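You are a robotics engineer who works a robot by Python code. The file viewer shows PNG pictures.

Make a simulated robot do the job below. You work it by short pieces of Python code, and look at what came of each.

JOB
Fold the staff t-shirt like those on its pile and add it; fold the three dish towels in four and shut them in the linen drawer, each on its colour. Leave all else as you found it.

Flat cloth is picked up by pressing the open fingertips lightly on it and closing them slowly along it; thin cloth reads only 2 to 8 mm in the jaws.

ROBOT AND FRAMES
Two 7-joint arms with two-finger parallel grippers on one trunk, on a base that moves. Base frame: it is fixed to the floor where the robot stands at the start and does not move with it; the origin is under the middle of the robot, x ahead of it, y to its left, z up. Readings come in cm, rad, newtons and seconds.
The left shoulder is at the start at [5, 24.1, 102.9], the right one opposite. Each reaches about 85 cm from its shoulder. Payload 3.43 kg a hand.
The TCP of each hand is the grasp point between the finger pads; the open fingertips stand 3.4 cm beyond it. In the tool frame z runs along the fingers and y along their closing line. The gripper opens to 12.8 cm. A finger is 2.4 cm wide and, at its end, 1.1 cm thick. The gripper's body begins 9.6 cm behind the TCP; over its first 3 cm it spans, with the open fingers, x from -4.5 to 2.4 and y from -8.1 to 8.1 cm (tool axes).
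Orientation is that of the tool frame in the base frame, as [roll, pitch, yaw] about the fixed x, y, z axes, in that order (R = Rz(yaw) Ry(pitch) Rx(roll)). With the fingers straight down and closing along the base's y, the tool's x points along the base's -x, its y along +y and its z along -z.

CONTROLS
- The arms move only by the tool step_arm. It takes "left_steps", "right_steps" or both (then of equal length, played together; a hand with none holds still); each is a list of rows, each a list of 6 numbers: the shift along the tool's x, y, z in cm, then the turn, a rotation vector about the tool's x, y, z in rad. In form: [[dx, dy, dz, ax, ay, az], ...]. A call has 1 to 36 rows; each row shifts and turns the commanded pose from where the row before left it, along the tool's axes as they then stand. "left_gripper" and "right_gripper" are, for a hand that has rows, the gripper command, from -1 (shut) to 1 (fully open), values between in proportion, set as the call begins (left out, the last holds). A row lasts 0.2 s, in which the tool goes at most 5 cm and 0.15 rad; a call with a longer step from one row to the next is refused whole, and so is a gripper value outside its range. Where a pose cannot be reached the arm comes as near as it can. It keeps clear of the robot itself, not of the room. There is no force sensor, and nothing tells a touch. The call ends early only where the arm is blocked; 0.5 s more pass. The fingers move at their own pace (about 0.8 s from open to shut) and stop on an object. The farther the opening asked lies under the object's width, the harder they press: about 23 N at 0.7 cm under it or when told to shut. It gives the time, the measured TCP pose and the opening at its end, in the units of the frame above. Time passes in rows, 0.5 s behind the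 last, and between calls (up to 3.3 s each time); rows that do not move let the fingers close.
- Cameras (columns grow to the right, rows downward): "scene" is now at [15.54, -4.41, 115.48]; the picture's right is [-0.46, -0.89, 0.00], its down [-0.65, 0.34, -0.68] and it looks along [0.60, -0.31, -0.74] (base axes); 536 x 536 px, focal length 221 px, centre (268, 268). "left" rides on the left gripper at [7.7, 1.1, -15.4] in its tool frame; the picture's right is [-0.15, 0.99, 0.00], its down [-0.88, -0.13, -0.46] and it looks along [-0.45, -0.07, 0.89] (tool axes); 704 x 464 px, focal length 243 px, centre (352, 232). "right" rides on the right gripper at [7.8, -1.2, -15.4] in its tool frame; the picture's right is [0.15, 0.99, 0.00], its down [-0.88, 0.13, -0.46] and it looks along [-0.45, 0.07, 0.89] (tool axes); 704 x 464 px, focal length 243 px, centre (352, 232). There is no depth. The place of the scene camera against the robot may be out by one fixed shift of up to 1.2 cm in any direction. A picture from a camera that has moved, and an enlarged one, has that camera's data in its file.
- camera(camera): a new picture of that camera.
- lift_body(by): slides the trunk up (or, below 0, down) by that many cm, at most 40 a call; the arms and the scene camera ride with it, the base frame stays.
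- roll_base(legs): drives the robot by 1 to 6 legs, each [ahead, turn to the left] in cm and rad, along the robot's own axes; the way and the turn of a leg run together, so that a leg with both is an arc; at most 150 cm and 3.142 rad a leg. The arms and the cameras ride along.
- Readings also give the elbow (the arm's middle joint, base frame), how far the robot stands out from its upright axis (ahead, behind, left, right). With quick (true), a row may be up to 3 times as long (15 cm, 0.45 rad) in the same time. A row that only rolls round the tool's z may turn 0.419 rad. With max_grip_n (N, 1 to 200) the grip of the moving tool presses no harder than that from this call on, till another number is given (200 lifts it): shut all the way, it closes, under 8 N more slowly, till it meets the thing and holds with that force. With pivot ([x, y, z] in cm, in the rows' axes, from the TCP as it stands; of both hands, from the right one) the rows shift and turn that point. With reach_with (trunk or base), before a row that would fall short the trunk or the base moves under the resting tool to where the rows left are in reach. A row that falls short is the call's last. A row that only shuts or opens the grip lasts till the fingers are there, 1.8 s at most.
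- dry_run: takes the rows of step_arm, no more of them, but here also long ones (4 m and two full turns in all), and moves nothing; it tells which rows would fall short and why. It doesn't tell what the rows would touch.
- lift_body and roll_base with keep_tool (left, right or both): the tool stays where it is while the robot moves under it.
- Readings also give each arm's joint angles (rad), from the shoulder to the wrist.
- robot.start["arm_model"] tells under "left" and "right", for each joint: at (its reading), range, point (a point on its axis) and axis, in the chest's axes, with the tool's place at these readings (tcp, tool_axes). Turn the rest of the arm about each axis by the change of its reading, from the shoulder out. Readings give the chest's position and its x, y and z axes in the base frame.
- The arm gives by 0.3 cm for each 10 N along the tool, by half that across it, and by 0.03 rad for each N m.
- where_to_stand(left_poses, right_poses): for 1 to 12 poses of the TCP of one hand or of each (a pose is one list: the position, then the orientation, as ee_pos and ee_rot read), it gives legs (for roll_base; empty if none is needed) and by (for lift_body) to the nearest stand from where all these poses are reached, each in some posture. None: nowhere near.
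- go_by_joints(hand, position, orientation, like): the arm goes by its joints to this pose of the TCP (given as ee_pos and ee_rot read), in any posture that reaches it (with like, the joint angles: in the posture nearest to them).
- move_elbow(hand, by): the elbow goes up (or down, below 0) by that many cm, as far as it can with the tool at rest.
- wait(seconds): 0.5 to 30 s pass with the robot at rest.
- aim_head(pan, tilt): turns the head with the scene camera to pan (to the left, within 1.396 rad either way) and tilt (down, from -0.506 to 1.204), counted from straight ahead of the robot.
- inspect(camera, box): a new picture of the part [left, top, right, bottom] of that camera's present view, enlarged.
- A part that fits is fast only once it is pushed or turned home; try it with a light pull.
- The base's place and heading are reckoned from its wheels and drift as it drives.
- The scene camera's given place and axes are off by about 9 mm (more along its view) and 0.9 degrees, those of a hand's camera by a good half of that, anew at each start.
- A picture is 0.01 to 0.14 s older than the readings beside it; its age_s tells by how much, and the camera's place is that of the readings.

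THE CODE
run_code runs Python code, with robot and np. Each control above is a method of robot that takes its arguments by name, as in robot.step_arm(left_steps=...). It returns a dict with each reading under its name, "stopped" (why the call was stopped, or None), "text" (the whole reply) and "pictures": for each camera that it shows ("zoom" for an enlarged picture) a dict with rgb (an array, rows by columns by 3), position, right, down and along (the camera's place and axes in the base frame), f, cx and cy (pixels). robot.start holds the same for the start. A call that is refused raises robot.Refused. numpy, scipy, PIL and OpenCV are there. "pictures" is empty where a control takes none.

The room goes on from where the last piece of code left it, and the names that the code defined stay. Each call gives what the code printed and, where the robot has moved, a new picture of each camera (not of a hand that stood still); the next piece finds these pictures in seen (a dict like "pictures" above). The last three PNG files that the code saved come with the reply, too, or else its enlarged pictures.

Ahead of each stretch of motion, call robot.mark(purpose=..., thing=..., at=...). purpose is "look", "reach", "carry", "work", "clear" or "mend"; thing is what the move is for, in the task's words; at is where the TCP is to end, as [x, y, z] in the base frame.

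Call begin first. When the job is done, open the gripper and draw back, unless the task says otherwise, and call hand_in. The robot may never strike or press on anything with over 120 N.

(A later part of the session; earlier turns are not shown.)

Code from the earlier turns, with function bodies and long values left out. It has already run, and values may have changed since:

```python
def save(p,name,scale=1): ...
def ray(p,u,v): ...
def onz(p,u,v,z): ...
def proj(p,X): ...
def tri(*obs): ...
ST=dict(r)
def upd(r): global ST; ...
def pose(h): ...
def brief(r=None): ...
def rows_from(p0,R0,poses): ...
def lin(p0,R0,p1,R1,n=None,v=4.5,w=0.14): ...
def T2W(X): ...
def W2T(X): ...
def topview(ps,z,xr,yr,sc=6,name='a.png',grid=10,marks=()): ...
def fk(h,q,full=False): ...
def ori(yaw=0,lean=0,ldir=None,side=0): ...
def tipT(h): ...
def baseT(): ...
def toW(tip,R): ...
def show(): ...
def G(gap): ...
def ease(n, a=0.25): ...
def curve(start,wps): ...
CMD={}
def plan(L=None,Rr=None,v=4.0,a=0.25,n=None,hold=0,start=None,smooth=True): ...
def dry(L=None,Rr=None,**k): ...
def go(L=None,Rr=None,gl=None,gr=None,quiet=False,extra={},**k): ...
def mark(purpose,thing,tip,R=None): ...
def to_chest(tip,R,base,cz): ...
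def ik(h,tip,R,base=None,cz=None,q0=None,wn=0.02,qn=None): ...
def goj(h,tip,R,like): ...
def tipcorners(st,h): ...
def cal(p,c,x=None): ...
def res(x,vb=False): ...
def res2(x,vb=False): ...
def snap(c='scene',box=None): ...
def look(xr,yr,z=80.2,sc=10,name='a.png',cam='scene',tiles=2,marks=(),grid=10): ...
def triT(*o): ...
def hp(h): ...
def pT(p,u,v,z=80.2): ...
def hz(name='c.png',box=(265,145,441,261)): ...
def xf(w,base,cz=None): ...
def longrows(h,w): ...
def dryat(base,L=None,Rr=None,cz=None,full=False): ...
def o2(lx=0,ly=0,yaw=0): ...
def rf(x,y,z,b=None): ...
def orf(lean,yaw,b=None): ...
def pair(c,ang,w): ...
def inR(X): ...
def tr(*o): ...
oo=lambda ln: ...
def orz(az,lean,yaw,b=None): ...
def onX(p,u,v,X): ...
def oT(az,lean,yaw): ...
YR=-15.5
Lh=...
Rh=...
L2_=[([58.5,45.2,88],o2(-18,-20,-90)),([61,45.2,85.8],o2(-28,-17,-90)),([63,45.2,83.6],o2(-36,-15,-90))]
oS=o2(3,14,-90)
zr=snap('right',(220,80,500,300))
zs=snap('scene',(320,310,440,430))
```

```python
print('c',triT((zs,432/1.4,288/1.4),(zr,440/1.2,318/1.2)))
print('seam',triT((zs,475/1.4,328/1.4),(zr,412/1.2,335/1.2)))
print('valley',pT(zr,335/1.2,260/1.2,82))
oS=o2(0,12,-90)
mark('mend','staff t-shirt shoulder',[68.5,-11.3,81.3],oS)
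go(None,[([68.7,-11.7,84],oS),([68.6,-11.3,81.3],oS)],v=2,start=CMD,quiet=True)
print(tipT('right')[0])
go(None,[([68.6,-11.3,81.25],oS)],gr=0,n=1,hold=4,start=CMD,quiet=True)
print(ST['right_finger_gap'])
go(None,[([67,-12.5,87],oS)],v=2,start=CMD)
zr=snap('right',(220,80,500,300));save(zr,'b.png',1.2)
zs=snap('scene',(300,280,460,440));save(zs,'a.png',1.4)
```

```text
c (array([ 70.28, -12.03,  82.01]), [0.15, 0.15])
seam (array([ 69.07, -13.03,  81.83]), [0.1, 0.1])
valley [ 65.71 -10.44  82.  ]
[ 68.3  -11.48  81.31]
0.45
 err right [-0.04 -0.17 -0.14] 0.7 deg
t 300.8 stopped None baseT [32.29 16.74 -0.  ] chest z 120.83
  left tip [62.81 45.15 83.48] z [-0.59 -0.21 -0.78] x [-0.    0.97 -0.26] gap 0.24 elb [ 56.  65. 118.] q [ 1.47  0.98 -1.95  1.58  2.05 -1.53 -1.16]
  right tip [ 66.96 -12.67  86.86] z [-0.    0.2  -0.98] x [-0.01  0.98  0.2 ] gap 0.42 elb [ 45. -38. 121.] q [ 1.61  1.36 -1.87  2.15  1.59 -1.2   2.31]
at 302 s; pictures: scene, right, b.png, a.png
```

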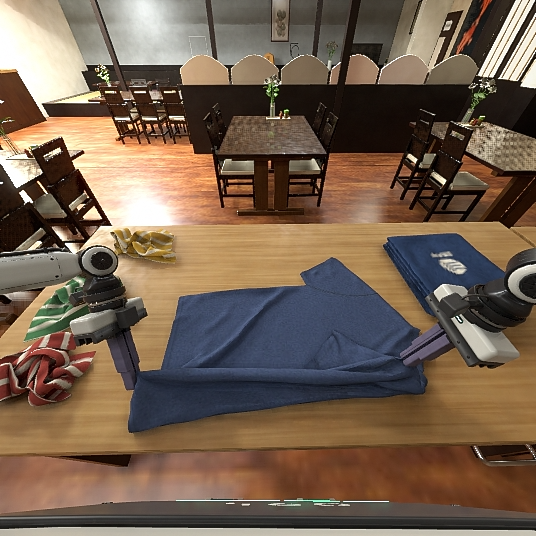

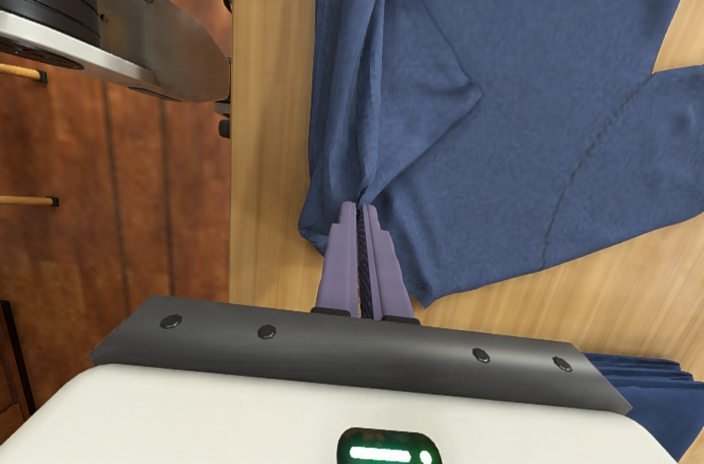

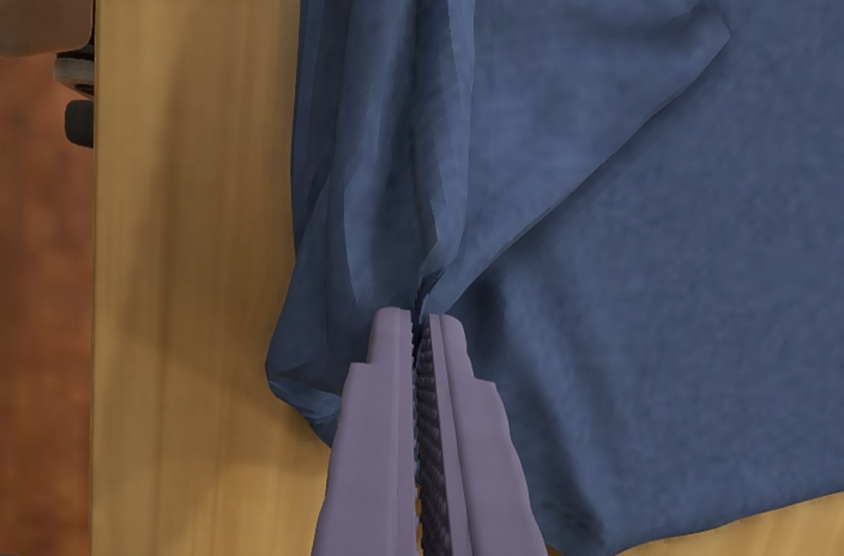

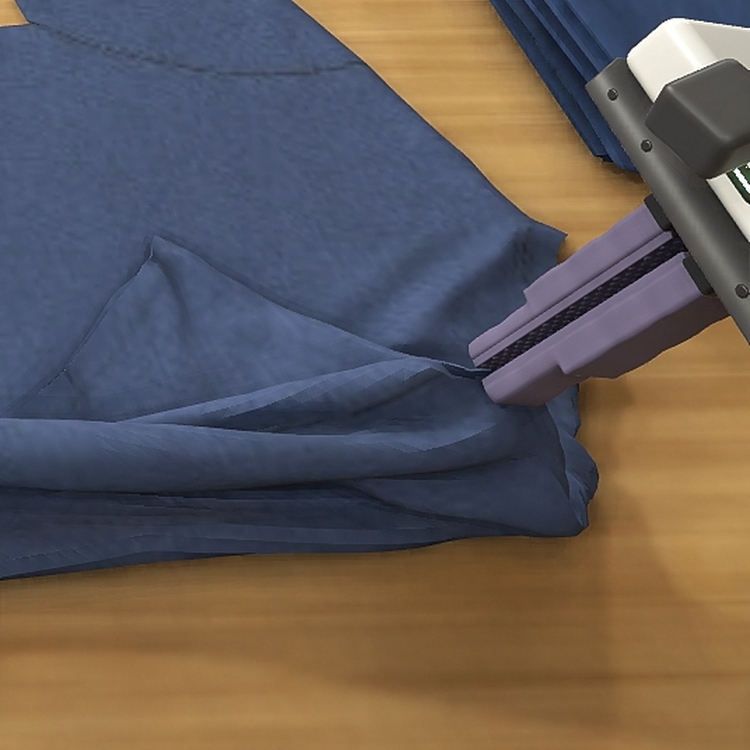

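```python
YR=-13.2
Lh=[([67,45.2,100],o2(-10,-15,-90)),([80,45.2,122],o2(35,-12,-90)),([100,45.2,139],oT(-8,75,-90)),([113.5,45.2,140.5],oT(-8,86,-90))]
Rh=[([68,YR,101],o2(5,15,-90)),([80,YR,122],o2(35,12,-90)),([100,YR,139],oT(12,72,-105)),([113.5,YR,140.5],oT(12,85,-105))]
if dry(Lh,Rh,v=4,start=CMD):
    mark('mend','staff t-shirt',Rh[-1][0],Rh[-1][1])
    go(Lh,Rh,v=4,start=CMD,hold=3)
    p=snap('scene');save(p,'a.png',1.6)
```

```text
24 rows: every row is in reach
 err left [ 0.06  0.04 -0.33] 0.6 deg
 err right [-0.02  0.37 -0.11] 0.8 deg
t 308.0 stopped None baseT [32.29 16.74 -0.  ] chest z 120.81
  left tip [113.56  45.24 140.17] z [ 0.99 -0.14 -0.08] x [0.14 0.99 0.  ] gap 0.24 elb [ 61.  58. 130.] q [ 1.96  0.68 -1.52  1.05  1.16 -0.55 -1.08]
  right tip [113.48 -12.83 140.39] z [ 0.97  0.22 -0.09] x [-0.19  0.95  0.26] gap 0.31 elb [ 61. -25. 129.] q [ 1.9   0.66 -1.39  0.96  1.39 -0.57  2.  ]
at 308 s; pictures: scene, right, left, a.png
```

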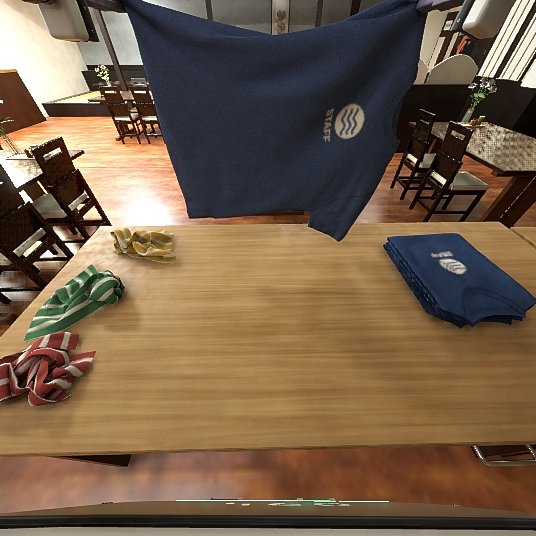

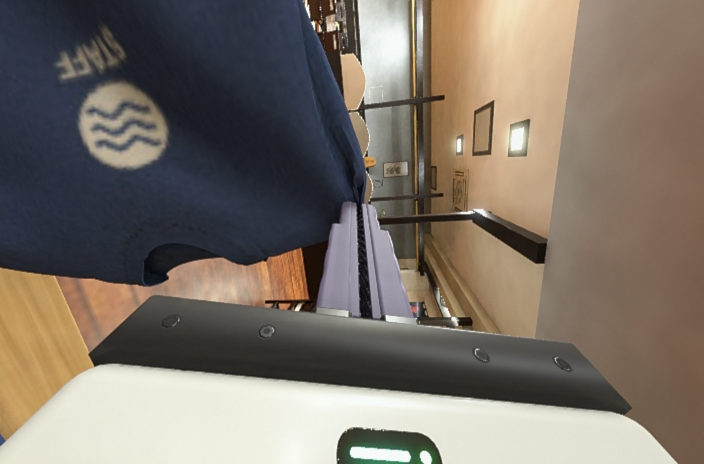

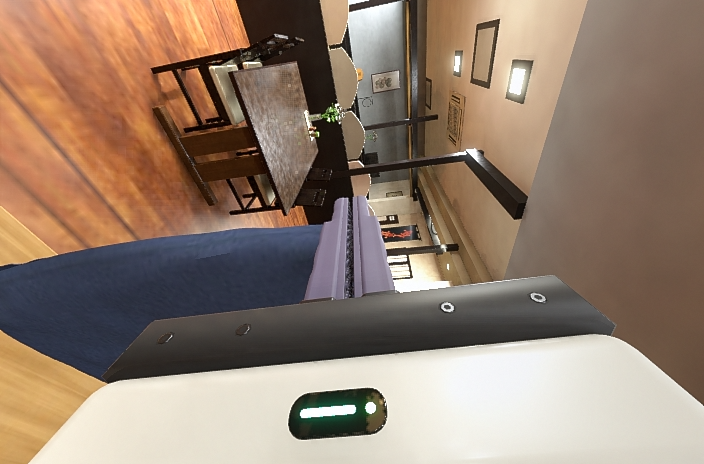

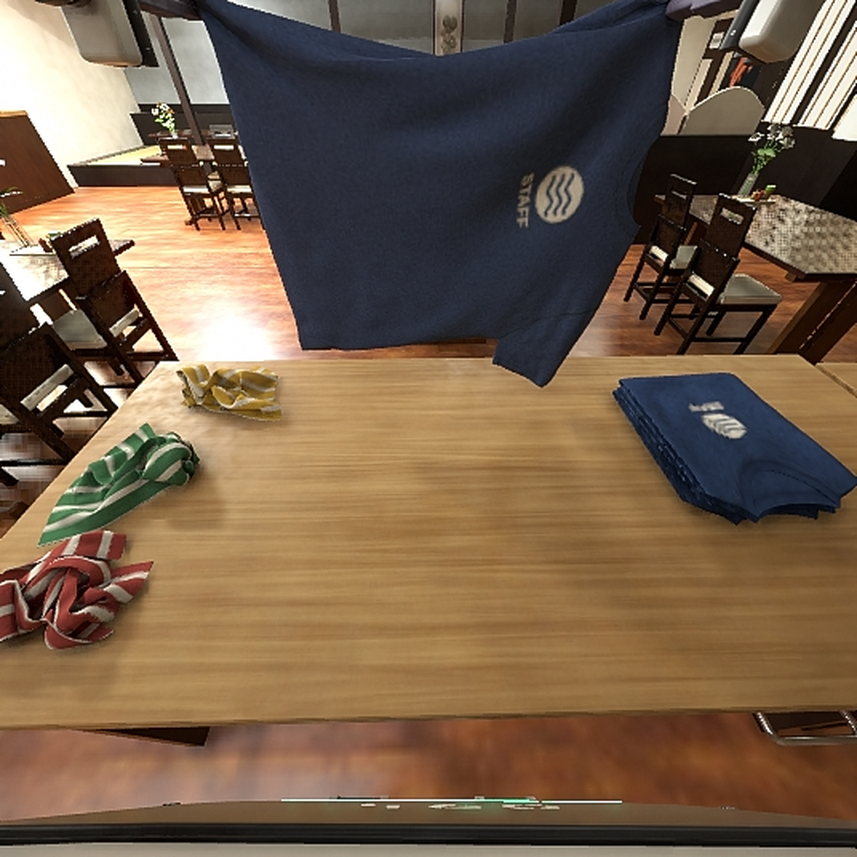

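```python
YR=-14.7
Lh=[([113,45.2,136.5],oT(-8,85,-90)),([104,45.2,126],oT(-8,72,-90)),([90.5,45.2,118.5],o2(52,-10,-90)),([75,45.2,107],o2(25,-15,-90)),([67,45.2,100],o2(10,-18,-90)),([62.8,45.2,95.5],o2(0,-21,-90))]
Rh=[([113,-14.3,136.2],oT(12,84,-105)),([104,YR,125.5],oT(12,71,-103)),([90.5,YR,118],o2(52,13,-95)),([75.2,YR,106.5],o2(25,15,-90)),([67.3,YR,99.5],o2(10,18,-90)),([63.2,YR,95],o2(0,20,-90))]
if dry(Lh,Rh,v=3.2,start=CMD):
    mark('work','staff t-shirt',Rh[-1][0],Rh[-1][1])
    go(Lh,Rh,v=3.2,start=CMD)
    look((48,120),(-32,55),sc=10)
```

```text
26 rows: every row is in reach
 err left [-0.21 -0.19 -0.11] 0.3 deg
 err right [-0.05 -0.1   0.  ] 0.3 deg
t 314.8 stopped None baseT [32.29 16.74 -0.  ] chest z 120.7
  left tip [62.59 45.01 95.39] z [-0.   -0.36 -0.93] x [ 0.    0.93 -0.36] gap 0.24 elb [ 38.  72. 121.] q [ 1.68  1.63 -1.68  2.28  1.86 -1.35 -0.95]
  right tip [ 63.15 -14.8   95.  ] z [-0.    0.34 -0.94] x [-0.    0.94  0.34] gap 0.25 elb [ 37. -39. 121.] q [ 1.59  1.64 -1.6   2.22  1.86 -1.38  2.11]
at 316 s; pictures: scene, right, left, a.png
```

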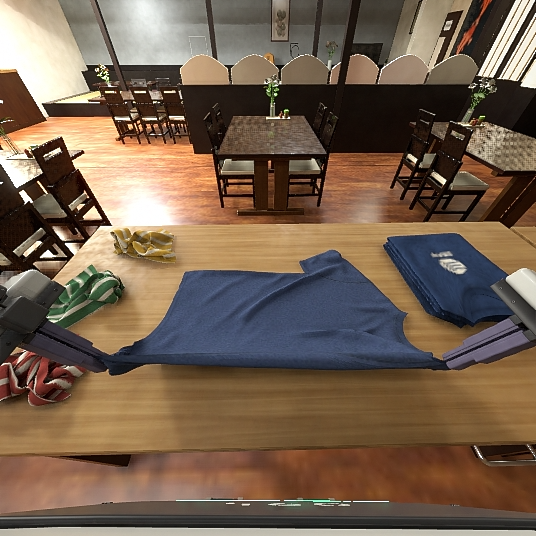

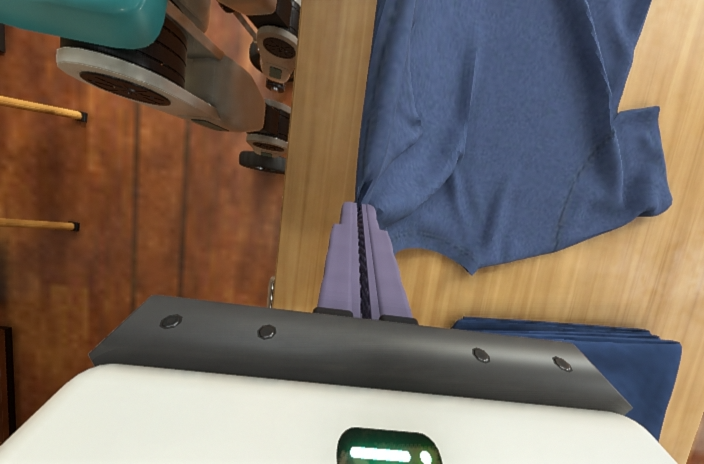

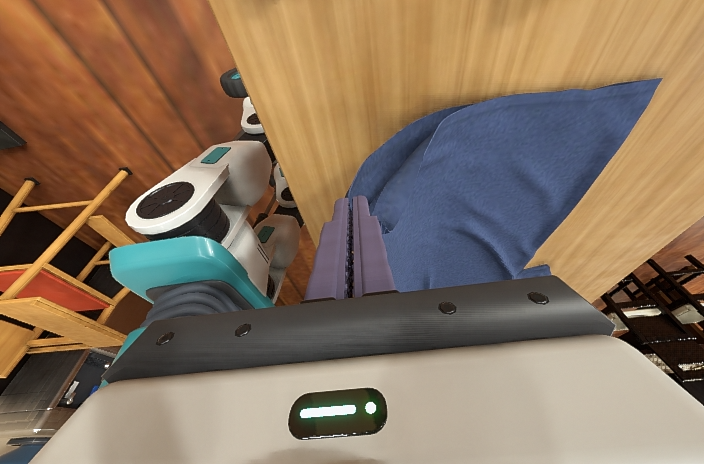

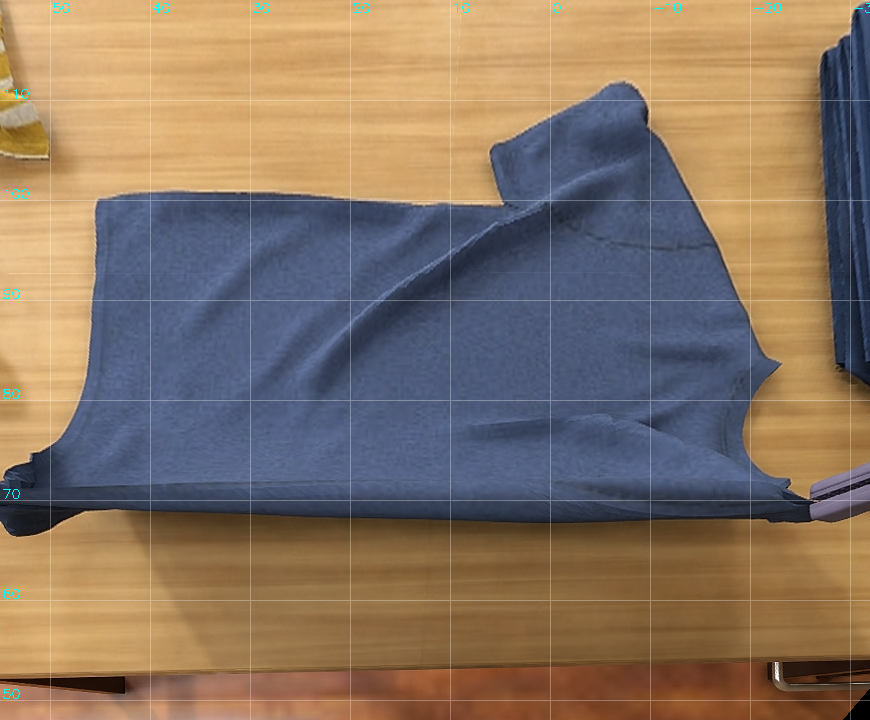

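```python
Lh=[([60.2,45.2,91],o2(-8,-21,-90)),([59,45.2,87.5],o2(-16,-20,-90)),([62,45.2,85.8],o2(-27,-17,-90)),([65.5,45.2,83],o2(-36,-15,-90))]
Rh=[([61,YR,90.5],o2(-5,20,-90)),([59.5,YR,86.5],o2(-10,20,-90)),([62,YR,85],o2(-16,18,-90)),([65,YR,82.5],o2(-22,16,-90))]
if dry(Lh,Rh,v=2.2,start=CMD):
    mark('work','staff t-shirt',Rh[-1][0],Rh[-1][1])
    go(Lh,Rh,v=2.2,start=CMD)
    look((48,120),(-32,55),sc=10)
    zs=snap('scene',(300,290,450,440));save(zs,'b.png',1.4)
```

```text
11 rows: every row is in reach
 err left [-0.17 -0.14  0.07] 0.4 deg
 err right [-0.21 -0.21  0.09] 0.5 deg
t 319.4 stopped None baseT [32.29 16.74 -0.  ] chest z 120.7
  left tip [65.33 45.06 83.07] z [-0.59 -0.21 -0.78] x [ 0.    0.97 -0.26] gap 0.24 elb [ 58.  64. 117.] q [ 1.41  0.91 -1.87  1.46  2.03 -1.59 -1.2 ]
  right tip [ 64.79 -14.91  82.59] z [-0.38  0.25 -0.89] x [-0.01  0.96  0.27] gap 0.21 elb [ 51. -35. 117.] q [ 1.38  1.17 -1.78  1.72  1.87 -1.41  1.98]
at 319 s; pictures: scene, right, left, a.png, b.png
```

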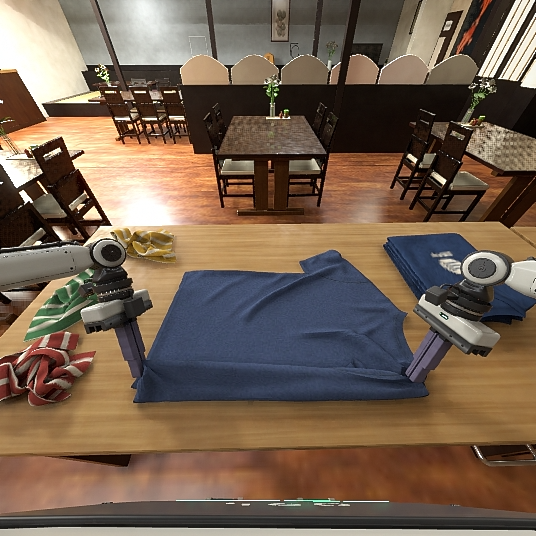

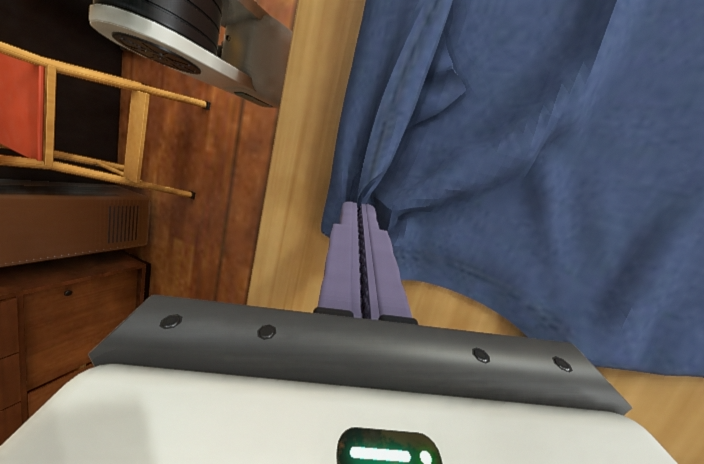

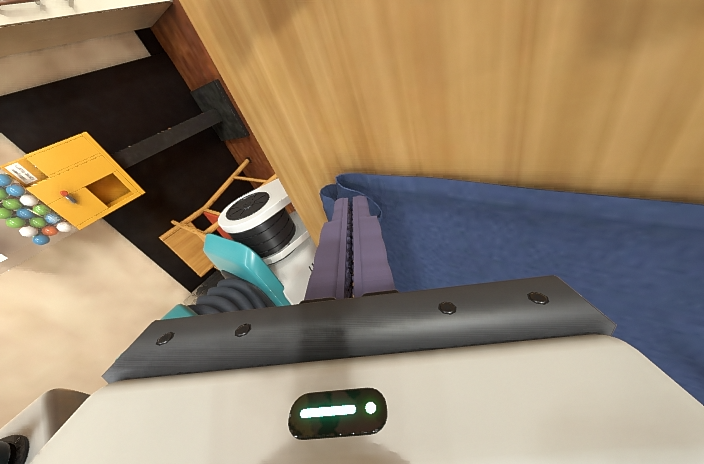

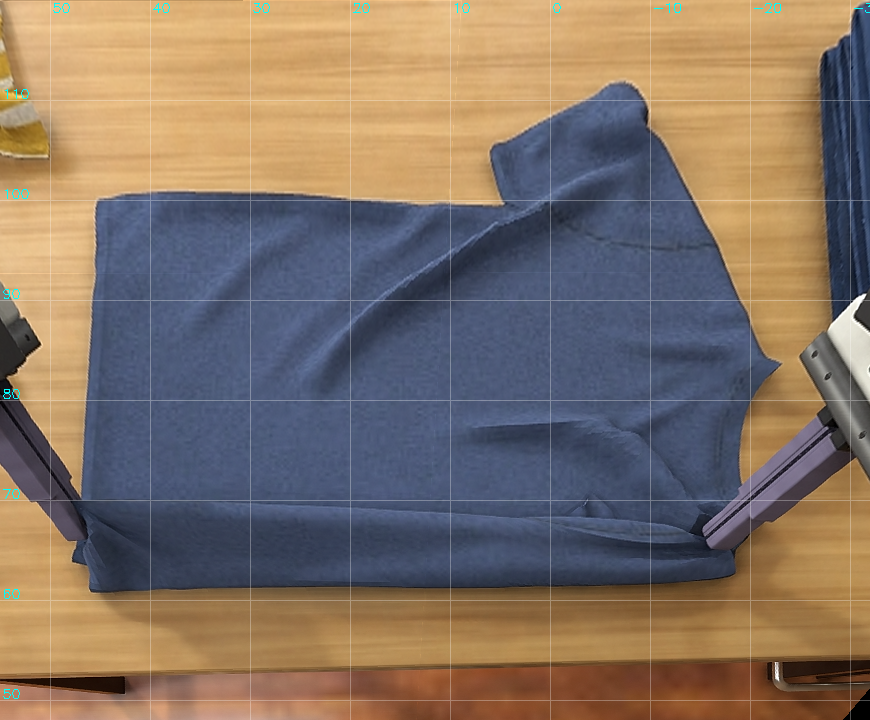

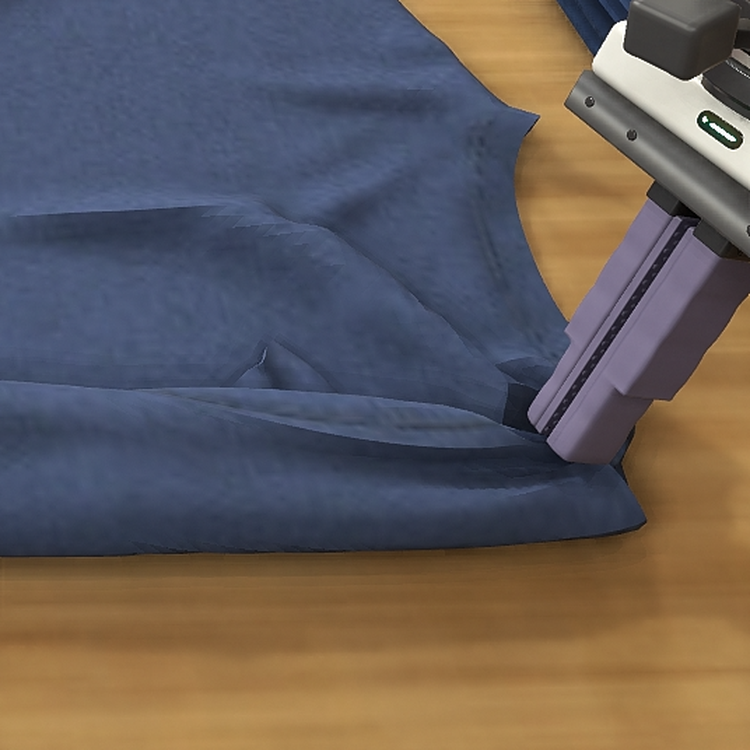

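```python
mark('work','staff t-shirt',[66.5,YR,81.7],o2(-30,15,-90))
go([([67,45.1,81.5],o2(-42,-12,-90))],[([66.3,YR,81.7],o2(-30,14,-90))],v=1.5,start=CMD,quiet=True)
mark('clear','staff t-shirt',[70,-16,87],o2(-25,12,-90))
go([([67.2,45.1,81.7],o2(-42,-12,-90))],[([66.4,YR,81.9],o2(-30,14,-90))],gl=1.8,gr=1.8,n=1,hold=1,start=CMD,quiet=True)
go([([70,45.8,83],o2(-42,-12,-90)),([73,46,87.5],o2(-30,-8,-80))],[([68.3,YR-0.5,84.2],o2(-30,14,-90)),([70.5,-15.5,88.5],o2(-22,10,-80))],v=2.5,start=CMD)
look((48,120),(-32,55),sc=10)
for cz in (120.7,117,114,111):
  for lr in (36,42):
    print(cz,lr,dryat((32.29,16.74,0),[([85,45,92],o2(5,0,-30)),([98.6,44,86],o2(15,0,0)),([98.6,44,80.3],o2(15,0,0))],[([90,-10,93],o2(15,0,-30)),([110,-6,86],o2(lr,0,0)),([110,-6,80.5],o2(lr,0,0))],cz))
```

```text
err left [-0.15 -0.   -0.07] 0.2 deg
 err right [-0.19 -0.17 -0.09] 0.7 deg
t 323.4 stopped None baseT [32.29 16.74 -0.  ] chest z 120.76
  left tip [72.85 46.   87.43] z [-0.5  -0.12 -0.86] x [-0.15  0.99 -0.05] gap 1.83 elb [ 60.  61. 120.] q [ 1.55  0.8  -1.89  1.31  2.   -1.66 -0.97]
  right tip [ 70.31 -15.67  88.41] z [-0.38  0.15 -0.91] x [-0.17  0.96  0.23] gap 1.81 elb [ 54. -33. 120.] q [ 1.51  1.03 -1.74  1.58  1.87 -1.62  1.88]
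120.7 36 every row is in reach
120.7 42 every row is in reach
117 36 every row is in reach
117 42 every row is in reach
114 36 every row is in reach
114 42 every row is in reach
111 36 every row is in reach
111 42 every row is in reach
at 323 s; pictures: scene, right, left, a.png
```

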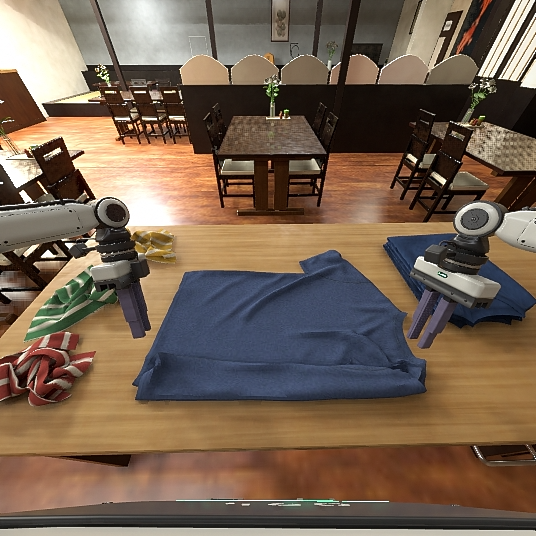

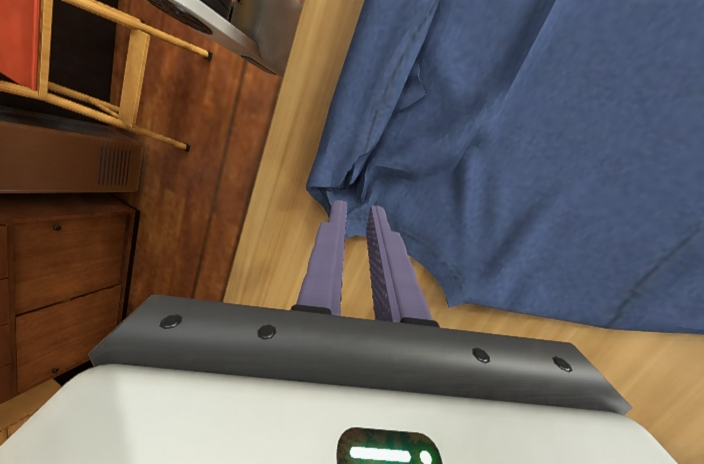

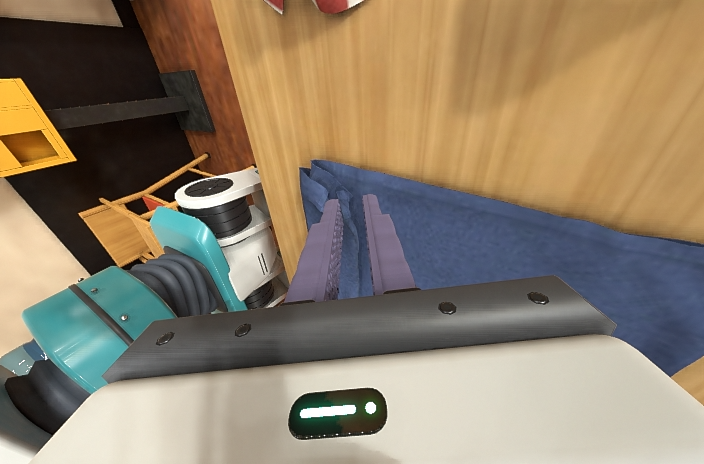

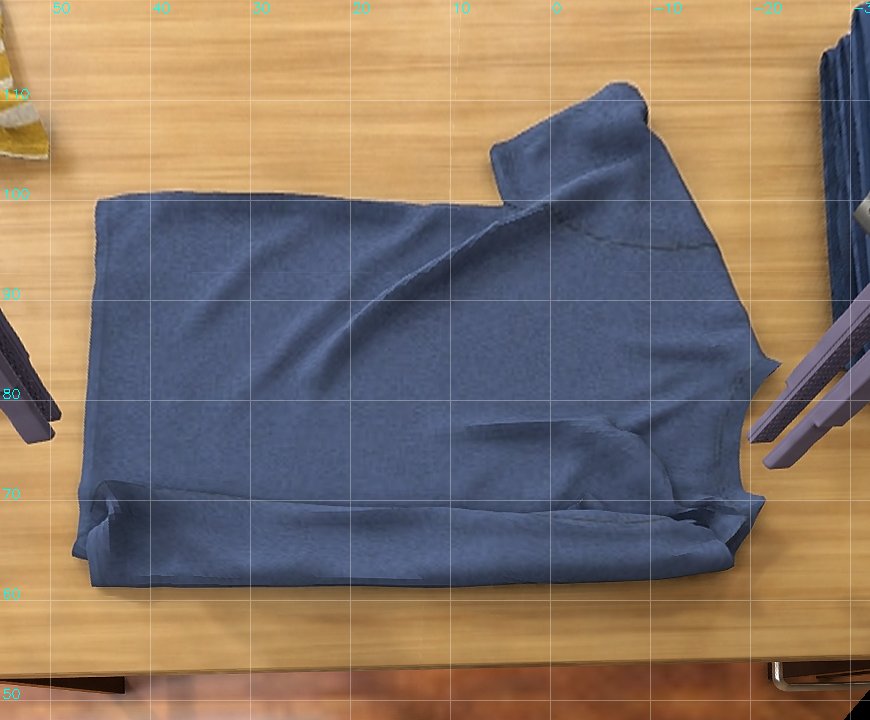

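```python
for ll,lr in ((0,25),(5,28),(8,30),(10,33)):
    print(ll,lr,dryat((32.29,16.74,0),[([85,45,92],o2(0,0,-30)),([98.4,44,86],o2(ll,0,0)),([98.4,44,80.3],o2(ll,0,0))],[([90,-10,93],o2(15,0,-30)),([109,-6,86],o2(lr,0,0)),([109,-6,80.5],o2(lr,0,0))]))
Lf=[([98.4,44,80.3],o2(12,0,0)),([98.5,44,86],o2(15,0,0)),([93,44,89.5],o2(25,0,0)),([87.5,44,88],o2(40,0,0)),([84,44,83],o2(50,0,0))]
Rf=[([109,-6,80.5],o2(34,0,0)),([107,-6,92],o2(36,0,0)),([93,-6,101],o2(40,0,0)),([80,-6,96],o2(45,0,0)),([74,-6,84.5],o2(45,0,0))]
print(dryat((32.29,16.74,0),[([85,45,92],o2(0,0,-30))]+Lf,[([90,-10,93],o2(15,0,-30))]+Rf))
zs=snap('scene',(290,235,360,305));save(zs,'b.png',1.3)
```

```text
0 25 left : row 2, 3 (row 2: the arm is stretched; short by 0.8 cm and 0.017 rad; no clear posture reaches the last pose from here; it does with the base 1 | right : row 3 (row 3: the arm is stretched; short by 5.3 cm and 0.0 rad; the last pose is in reach with the trunk moved by -10.0 cm; with reach_with t
5 28 right : row 3 (row 3: the arm is stretched; short by 0.4 cm and 0.0 rad; the last pose is in reach with the trunk moved by -5.0 cm; with reach_with th
8 30 every row is in reach
10 33 every row is in reach
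every row is in reach
at 323 s; pictures: scene, b.png
```

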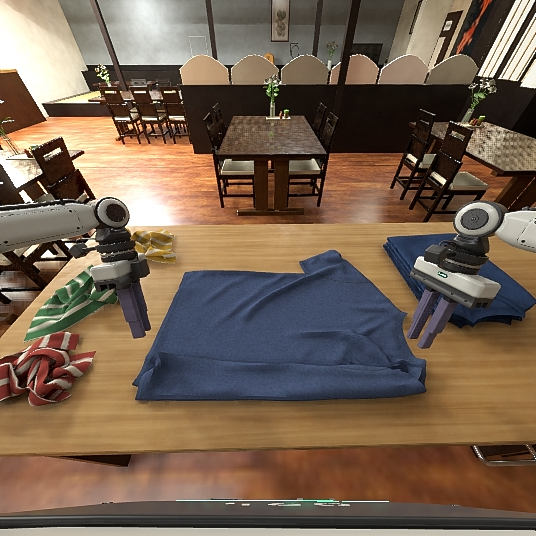

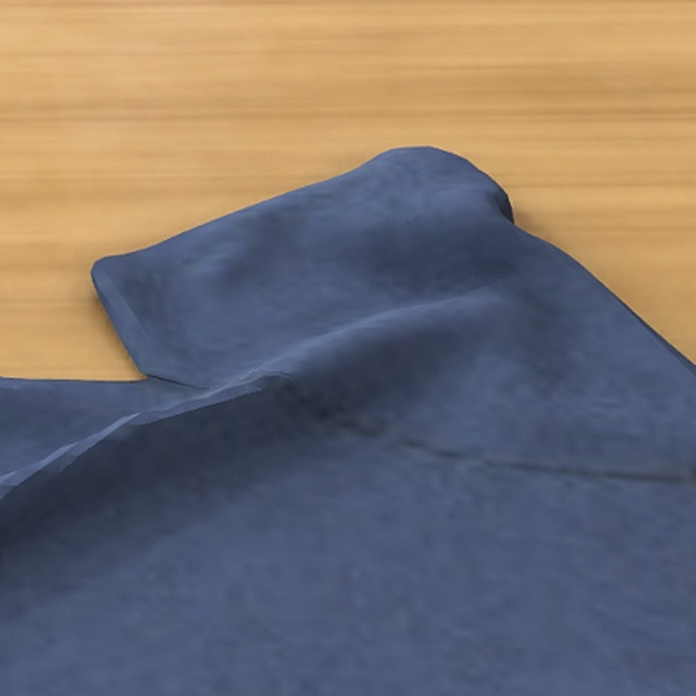

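```python
oL=o2(12,0,0);oR=o2(33,0,0)
mark('reach','staff t-shirt far side',[106,-5.5,85],oR)
go([([85,45,91],o2(-5,-3,-40)),([97.7,43.5,84.5],oL)],[([88,-10.5,92],o2(8,5,-40)),([105.5,-5.5,85.5],oR)],gl=5,gr=5.5,v=4,start=CMD)
a,b=hz('c.png',(240,120,470,272))
```

```text
err left [-0.05 -0.12 -0.19] 0.5 deg
 err right [-0.33  0.14 -0.17] 0.4 deg
t 326.9 stopped None baseT [32.29 16.74 -0.  ] chest z 120.74
  left tip [97.65 43.38 84.31] z [ 0.2  -0.01 -0.98] x [-0.98  0.01 -0.2 ] gap 5.02 elb [ 66.  54. 120.] q [ 1.56  0.51 -1.94  0.98  1.69 -1.07  0.47]
  right tip [105.17  -5.36  85.33] z [ 0.54  0.   -0.84] x [-0.84 -0.01 -0.54] gap 5.53 elb [ 65. -20. 116.] q [ 1.43  0.46 -1.76  1.04  1.18 -0.84  0.79]
at 327 s; pictures: scene, right, left, c.png
```

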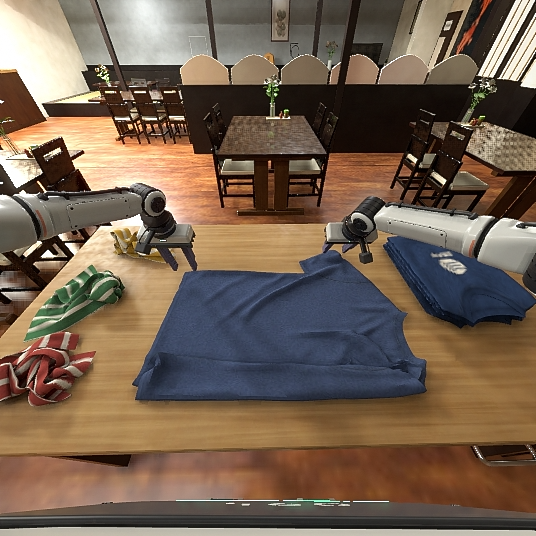

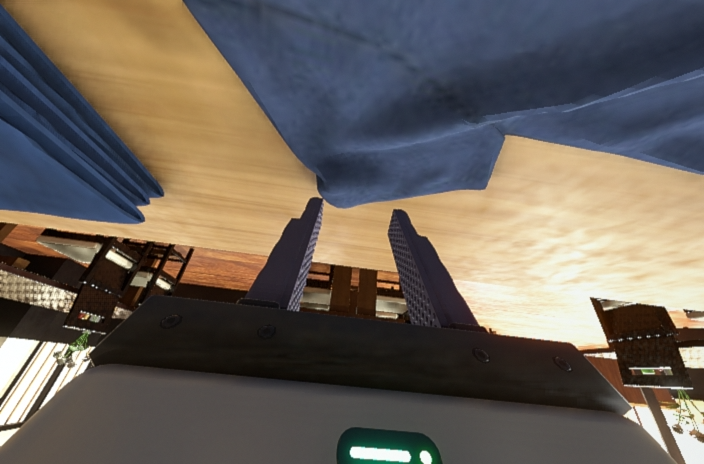

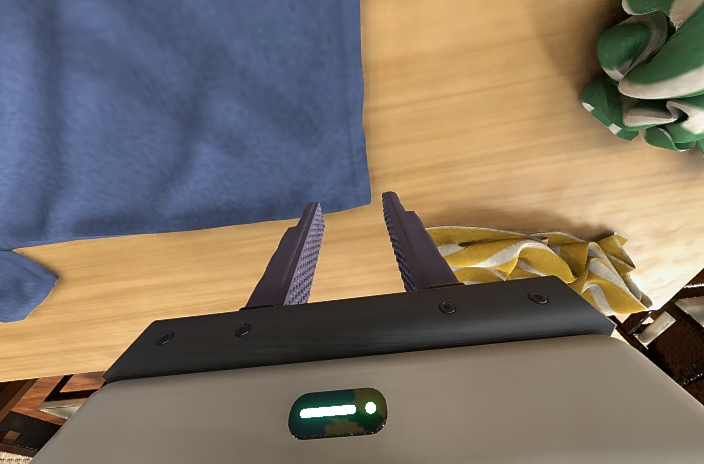

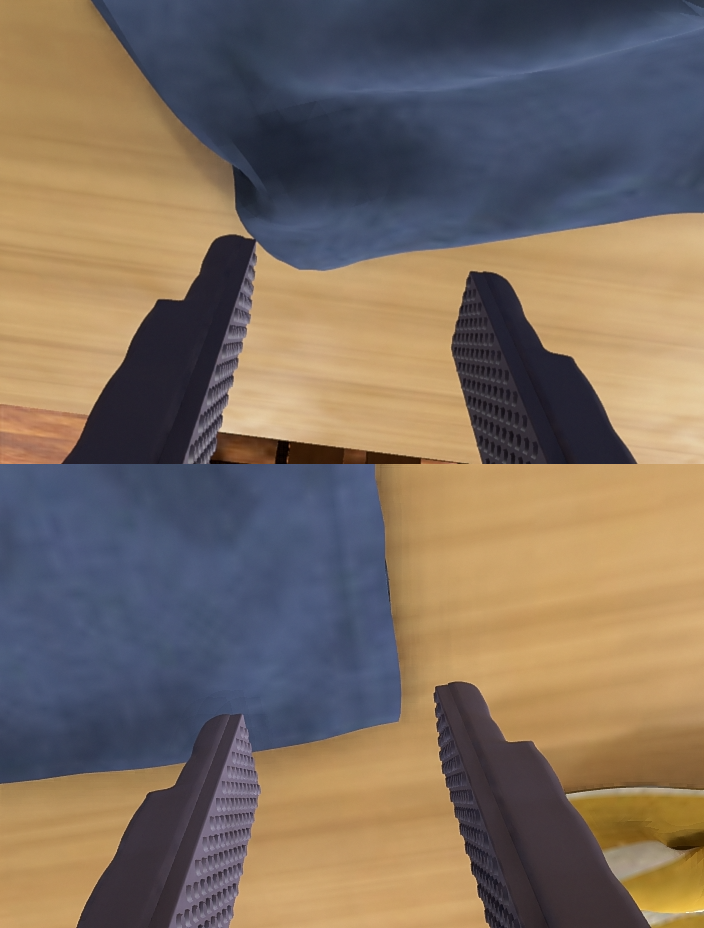

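```python
print('hem corner',pT(b,400,721-464,80.3),pT(b,400,721-464,80.8),'edge',pT(b,378,5,80.3),pT(b,10,780-464,80.5))
for uv in [(310,270),(237,215),(233,165),(700,212),(100,5)]: print(uv,pT(a,*uv,80.5),pT(a,*uv,82))
print(triT((zs,425/1.3,148/1.3),(a,310,270)), triT((zs,514/1.3,222/1.3),(a,233,165)))
```

```text
hem corner [100.32  45.07  80.3 ] [99.99 45.05 80.8 ] edge [92.4  45.29 80.3 ] [100.31  31.6   80.5 ]
(310, 270) [111.87  -6.53  80.5 ] [109.78  -6.57  82.  ]
(237, 215) [109.33  -9.31  80.5 ] [107.47  -9.09  82.  ]
(233, 165) [106.91  -9.46  80.5 ] [105.28  -9.23  82.  ]
(700, 212) [105.63   5.24  80.5 ] [104.11   4.13  82.  ]
(100, 5) [101.89 -12.88  80.5 ] [100.72 -12.33  82.  ]
(array([109.86,  -6.55,  81.89]), [0.05, 0.05]) (array([107.02,  -9.47,  80.57]), [0.13, 0.13])
at 327 s; pictures: none, as the robot has not moved
```

```python
mark('reach','staff t-shirt far side',[108.2,-6.2,80.55],oR)
go([([98.7,43.1,80.2],oL)],[([108.3,-6.2,80.6],oR)],v=2,start=CMD,quiet=True)
print(tipT('left')[0],tipT('right')[0])
go([([98.7,43.1,80.2],oL)],[([108.3,-6.2,80.6],oR)],gl=0,gr=0,n=1,hold=5,start=CMD,quiet=True)
print(ST['left_finger_gap'],ST['right_finger_gap'])
mark('work','staff t-shirt far side',[108.5,-6,88],oR)
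go([([98,43.2,84.5],o2(14,0,0))],[([108.7,-6,88],o2(35,0,0))],v=2.5,start=CMD)
a,b=hz('c.png',(240,100,470,252))
```

```text
[98.56 43.16 80.39] [108.03  -6.04  80.85]
0.46 0.41
 err left [-0.15  0.06 -0.36] 0.4 deg
 err right [-0.28  0.17 -0.29] 0.6 deg
t 332.2 stopped None baseT [32.29 16.74 -0.  ] chest z 120.76
  left tip [97.85 43.26 84.14] z [ 0.24 -0.   -0.97] x [-0.97  0.   -0.24] gap 0.42 elb [ 65.  54. 120.] q [ 1.56  0.52 -1.95  1.02  1.65 -1.03  0.52]
  right tip [108.42  -5.83  87.71] z [ 0.57  0.   -0.82] x [-0.82 -0.01 -0.57] gap 0.41 elb [ 66. -18. 117.] q [ 1.44  0.39 -1.72  0.87  1.24 -0.82  0.65]
at 333 s; pictures: scene, right, left, c.png
```

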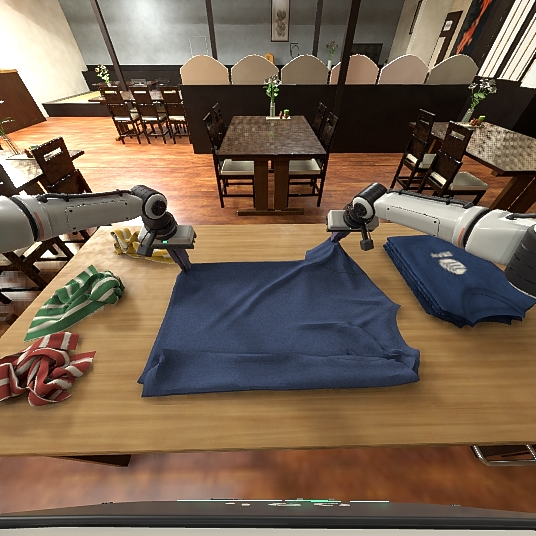

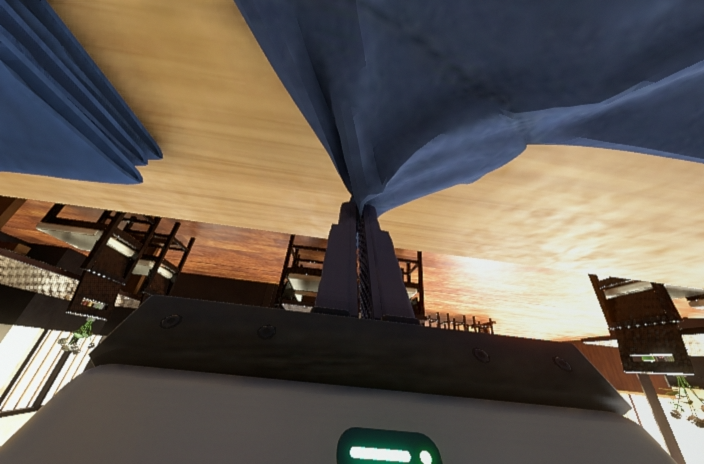

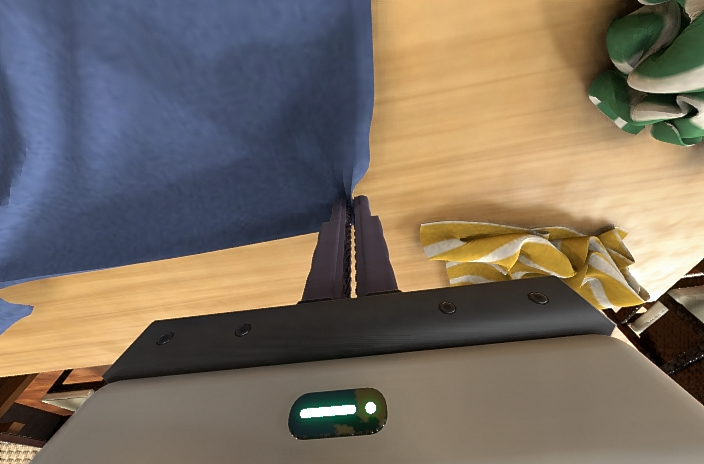

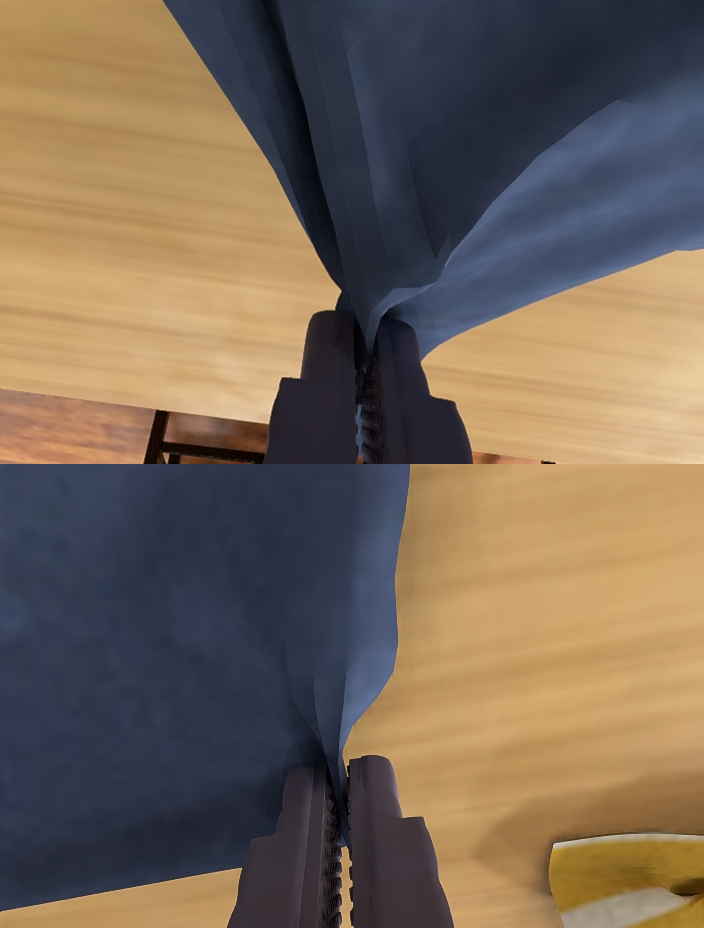

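```python
look((52,120),(-32,55),sc=10);
```

```text
at 333 s; pictures: a.png
```

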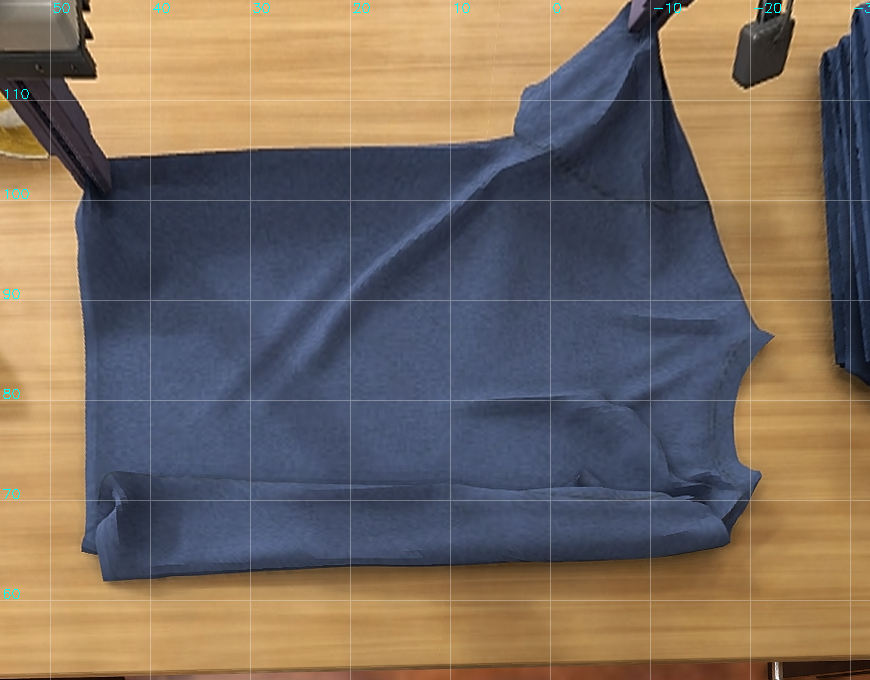

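```python
Lf=[([95,43.1,88],o2(22,0,0)),([91.5,43,89],o2(32,0,0)),([88.6,42.9,87.5],o2(42,0,0)),([87,42.8,84.3],o2(50,0,0))]
Rf=[([102.5,-6.3,95.5],o2(38,0,0)),([93.5,-6.8,98.5],o2(43,0,0)),([85.5,-7.2,94.5],o2(48,0,0)),([81,-7.4,86.5],o2(50,0,0))]
if dry(Lf,Rf,v=2.8,start=CMD):
    mark('work','staff t-shirt far side',Rf[-1][0],Rf[-1][1])
    go(Lf,Rf,v=2.8,start=CMD)
    look((52,112),(-32,55),sc=10)
```

```text
16 rows: every row is in reach
 err left [-0.18 -0.04 -0.16] 0.3 deg
 err right [-0.21 -0.1  -0.  ] 0.6 deg
t 336.5 stopped None baseT [32.29 16.74 -0.  ] chest z 120.77
  left tip [86.82 42.76 84.14] z [ 0.76 -0.   -0.65] x [-0.65  0.   -0.76] gap 0.42 elb [ 55.  66. 118.] q [ 1.45  1.01 -2.12  2.06  0.12 -0.96  1.79]
  right tip [80.79 -7.5  86.5 ] z [ 0.77  0.   -0.64] x [-0.64 -0.01 -0.77] gap 0.41 elb [ 52. -34. 116.] q [ 1.29  1.07 -1.97  2.3   0.07 -1.17  1.72]
at 337 s; pictures: scene, right, left, a.png
```

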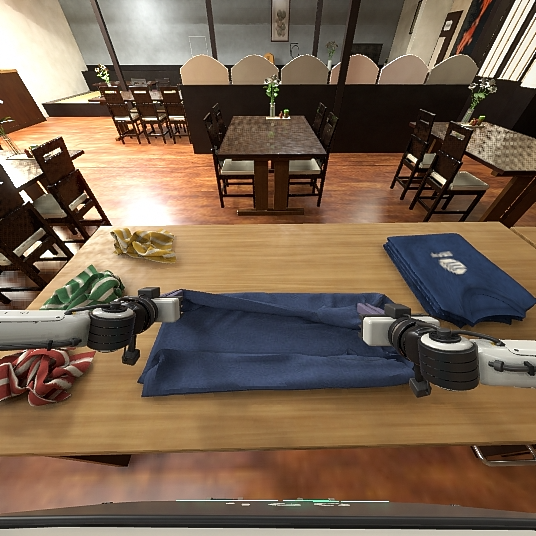

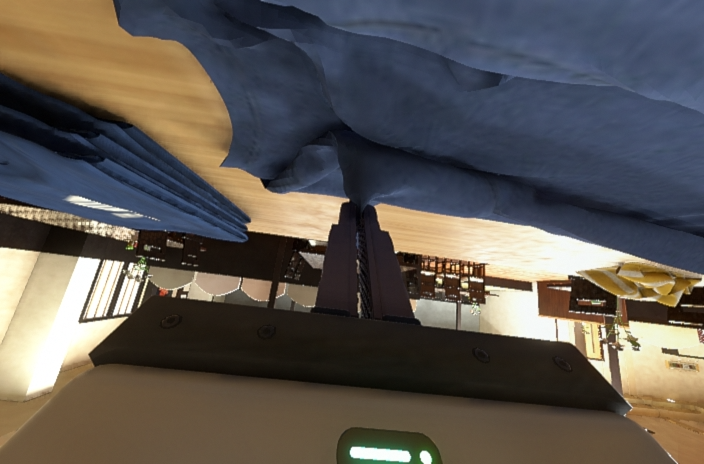

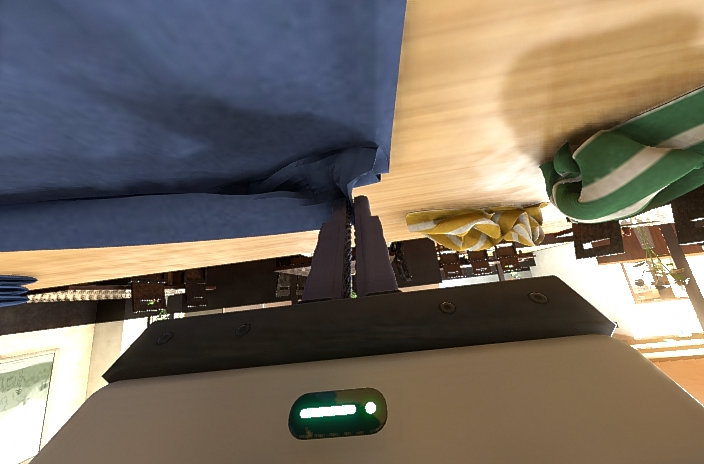

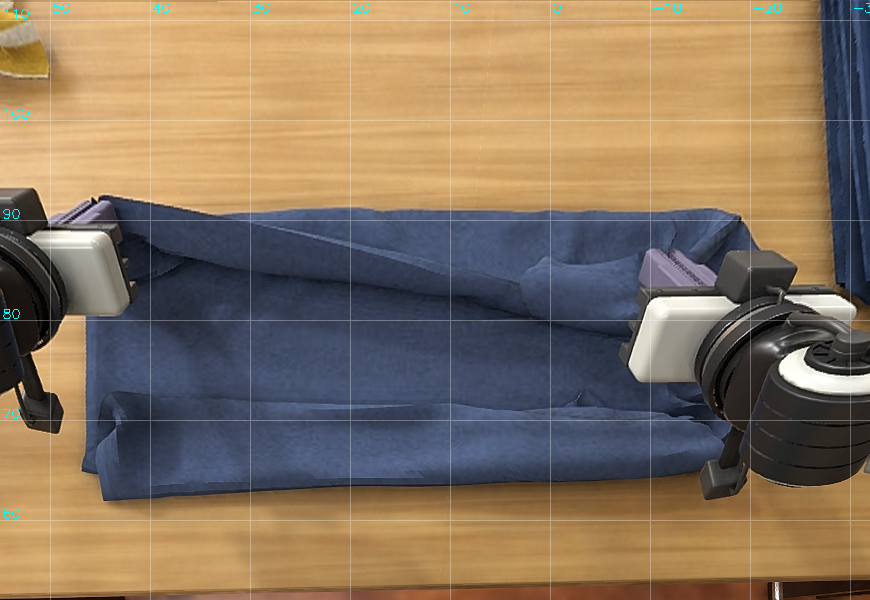

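```python
a,b=hz('c.png',(230,100,470,258))
zs=snap('scene',(140,265,240,365));save(zs,'a.png',1.3)
zs2=snap('scene',(310,265,410,365));save(zs2,'b.png',1.3)
pl=snap('left');pr=snap('right')
for uv in [(381,181),(388,173),(377,148)]: print(uv,pT(pl,*uv,80.3),pT(pl,*uv,81.5),pT(pl,*uv,82.5))
for uv in [(268,191),(263,180),(222,166)]: print(uv,pT(pr,*uv,80.3),pT(pr,*uv,81.5),pT(pr,*uv,82.5))
```

```text
(381, 181) [91.98 45.81 80.3 ] [89.32 45.59 81.5 ] [87.1 45.4 82.5]
(388, 173) [90.36 46.47 80.3 ] [87.87 46.17 81.5 ] [85.8  45.93 82.5 ]
(377, 148) [85.62 45.36 80.3 ] [83.66 45.19 81.5 ] [82.03 45.05 82.5 ]
(268, 191) [ 96.18 -19.47  80.3 ] [ 92.88 -18.47  81.5 ] [ 90.12 -17.64  82.5 ]
(263, 180) [ 92.36 -19.24  80.3 ] [ 89.43 -18.26  81.5 ] [ 86.98 -17.45  82.5 ]
(222, 166) [ 90.05 -23.5   80.3 ] [ 87.34 -22.11  81.5 ] [ 85.08 -20.95  82.5 ]
at 337 s; pictures: c.png, a.png, b.png
```

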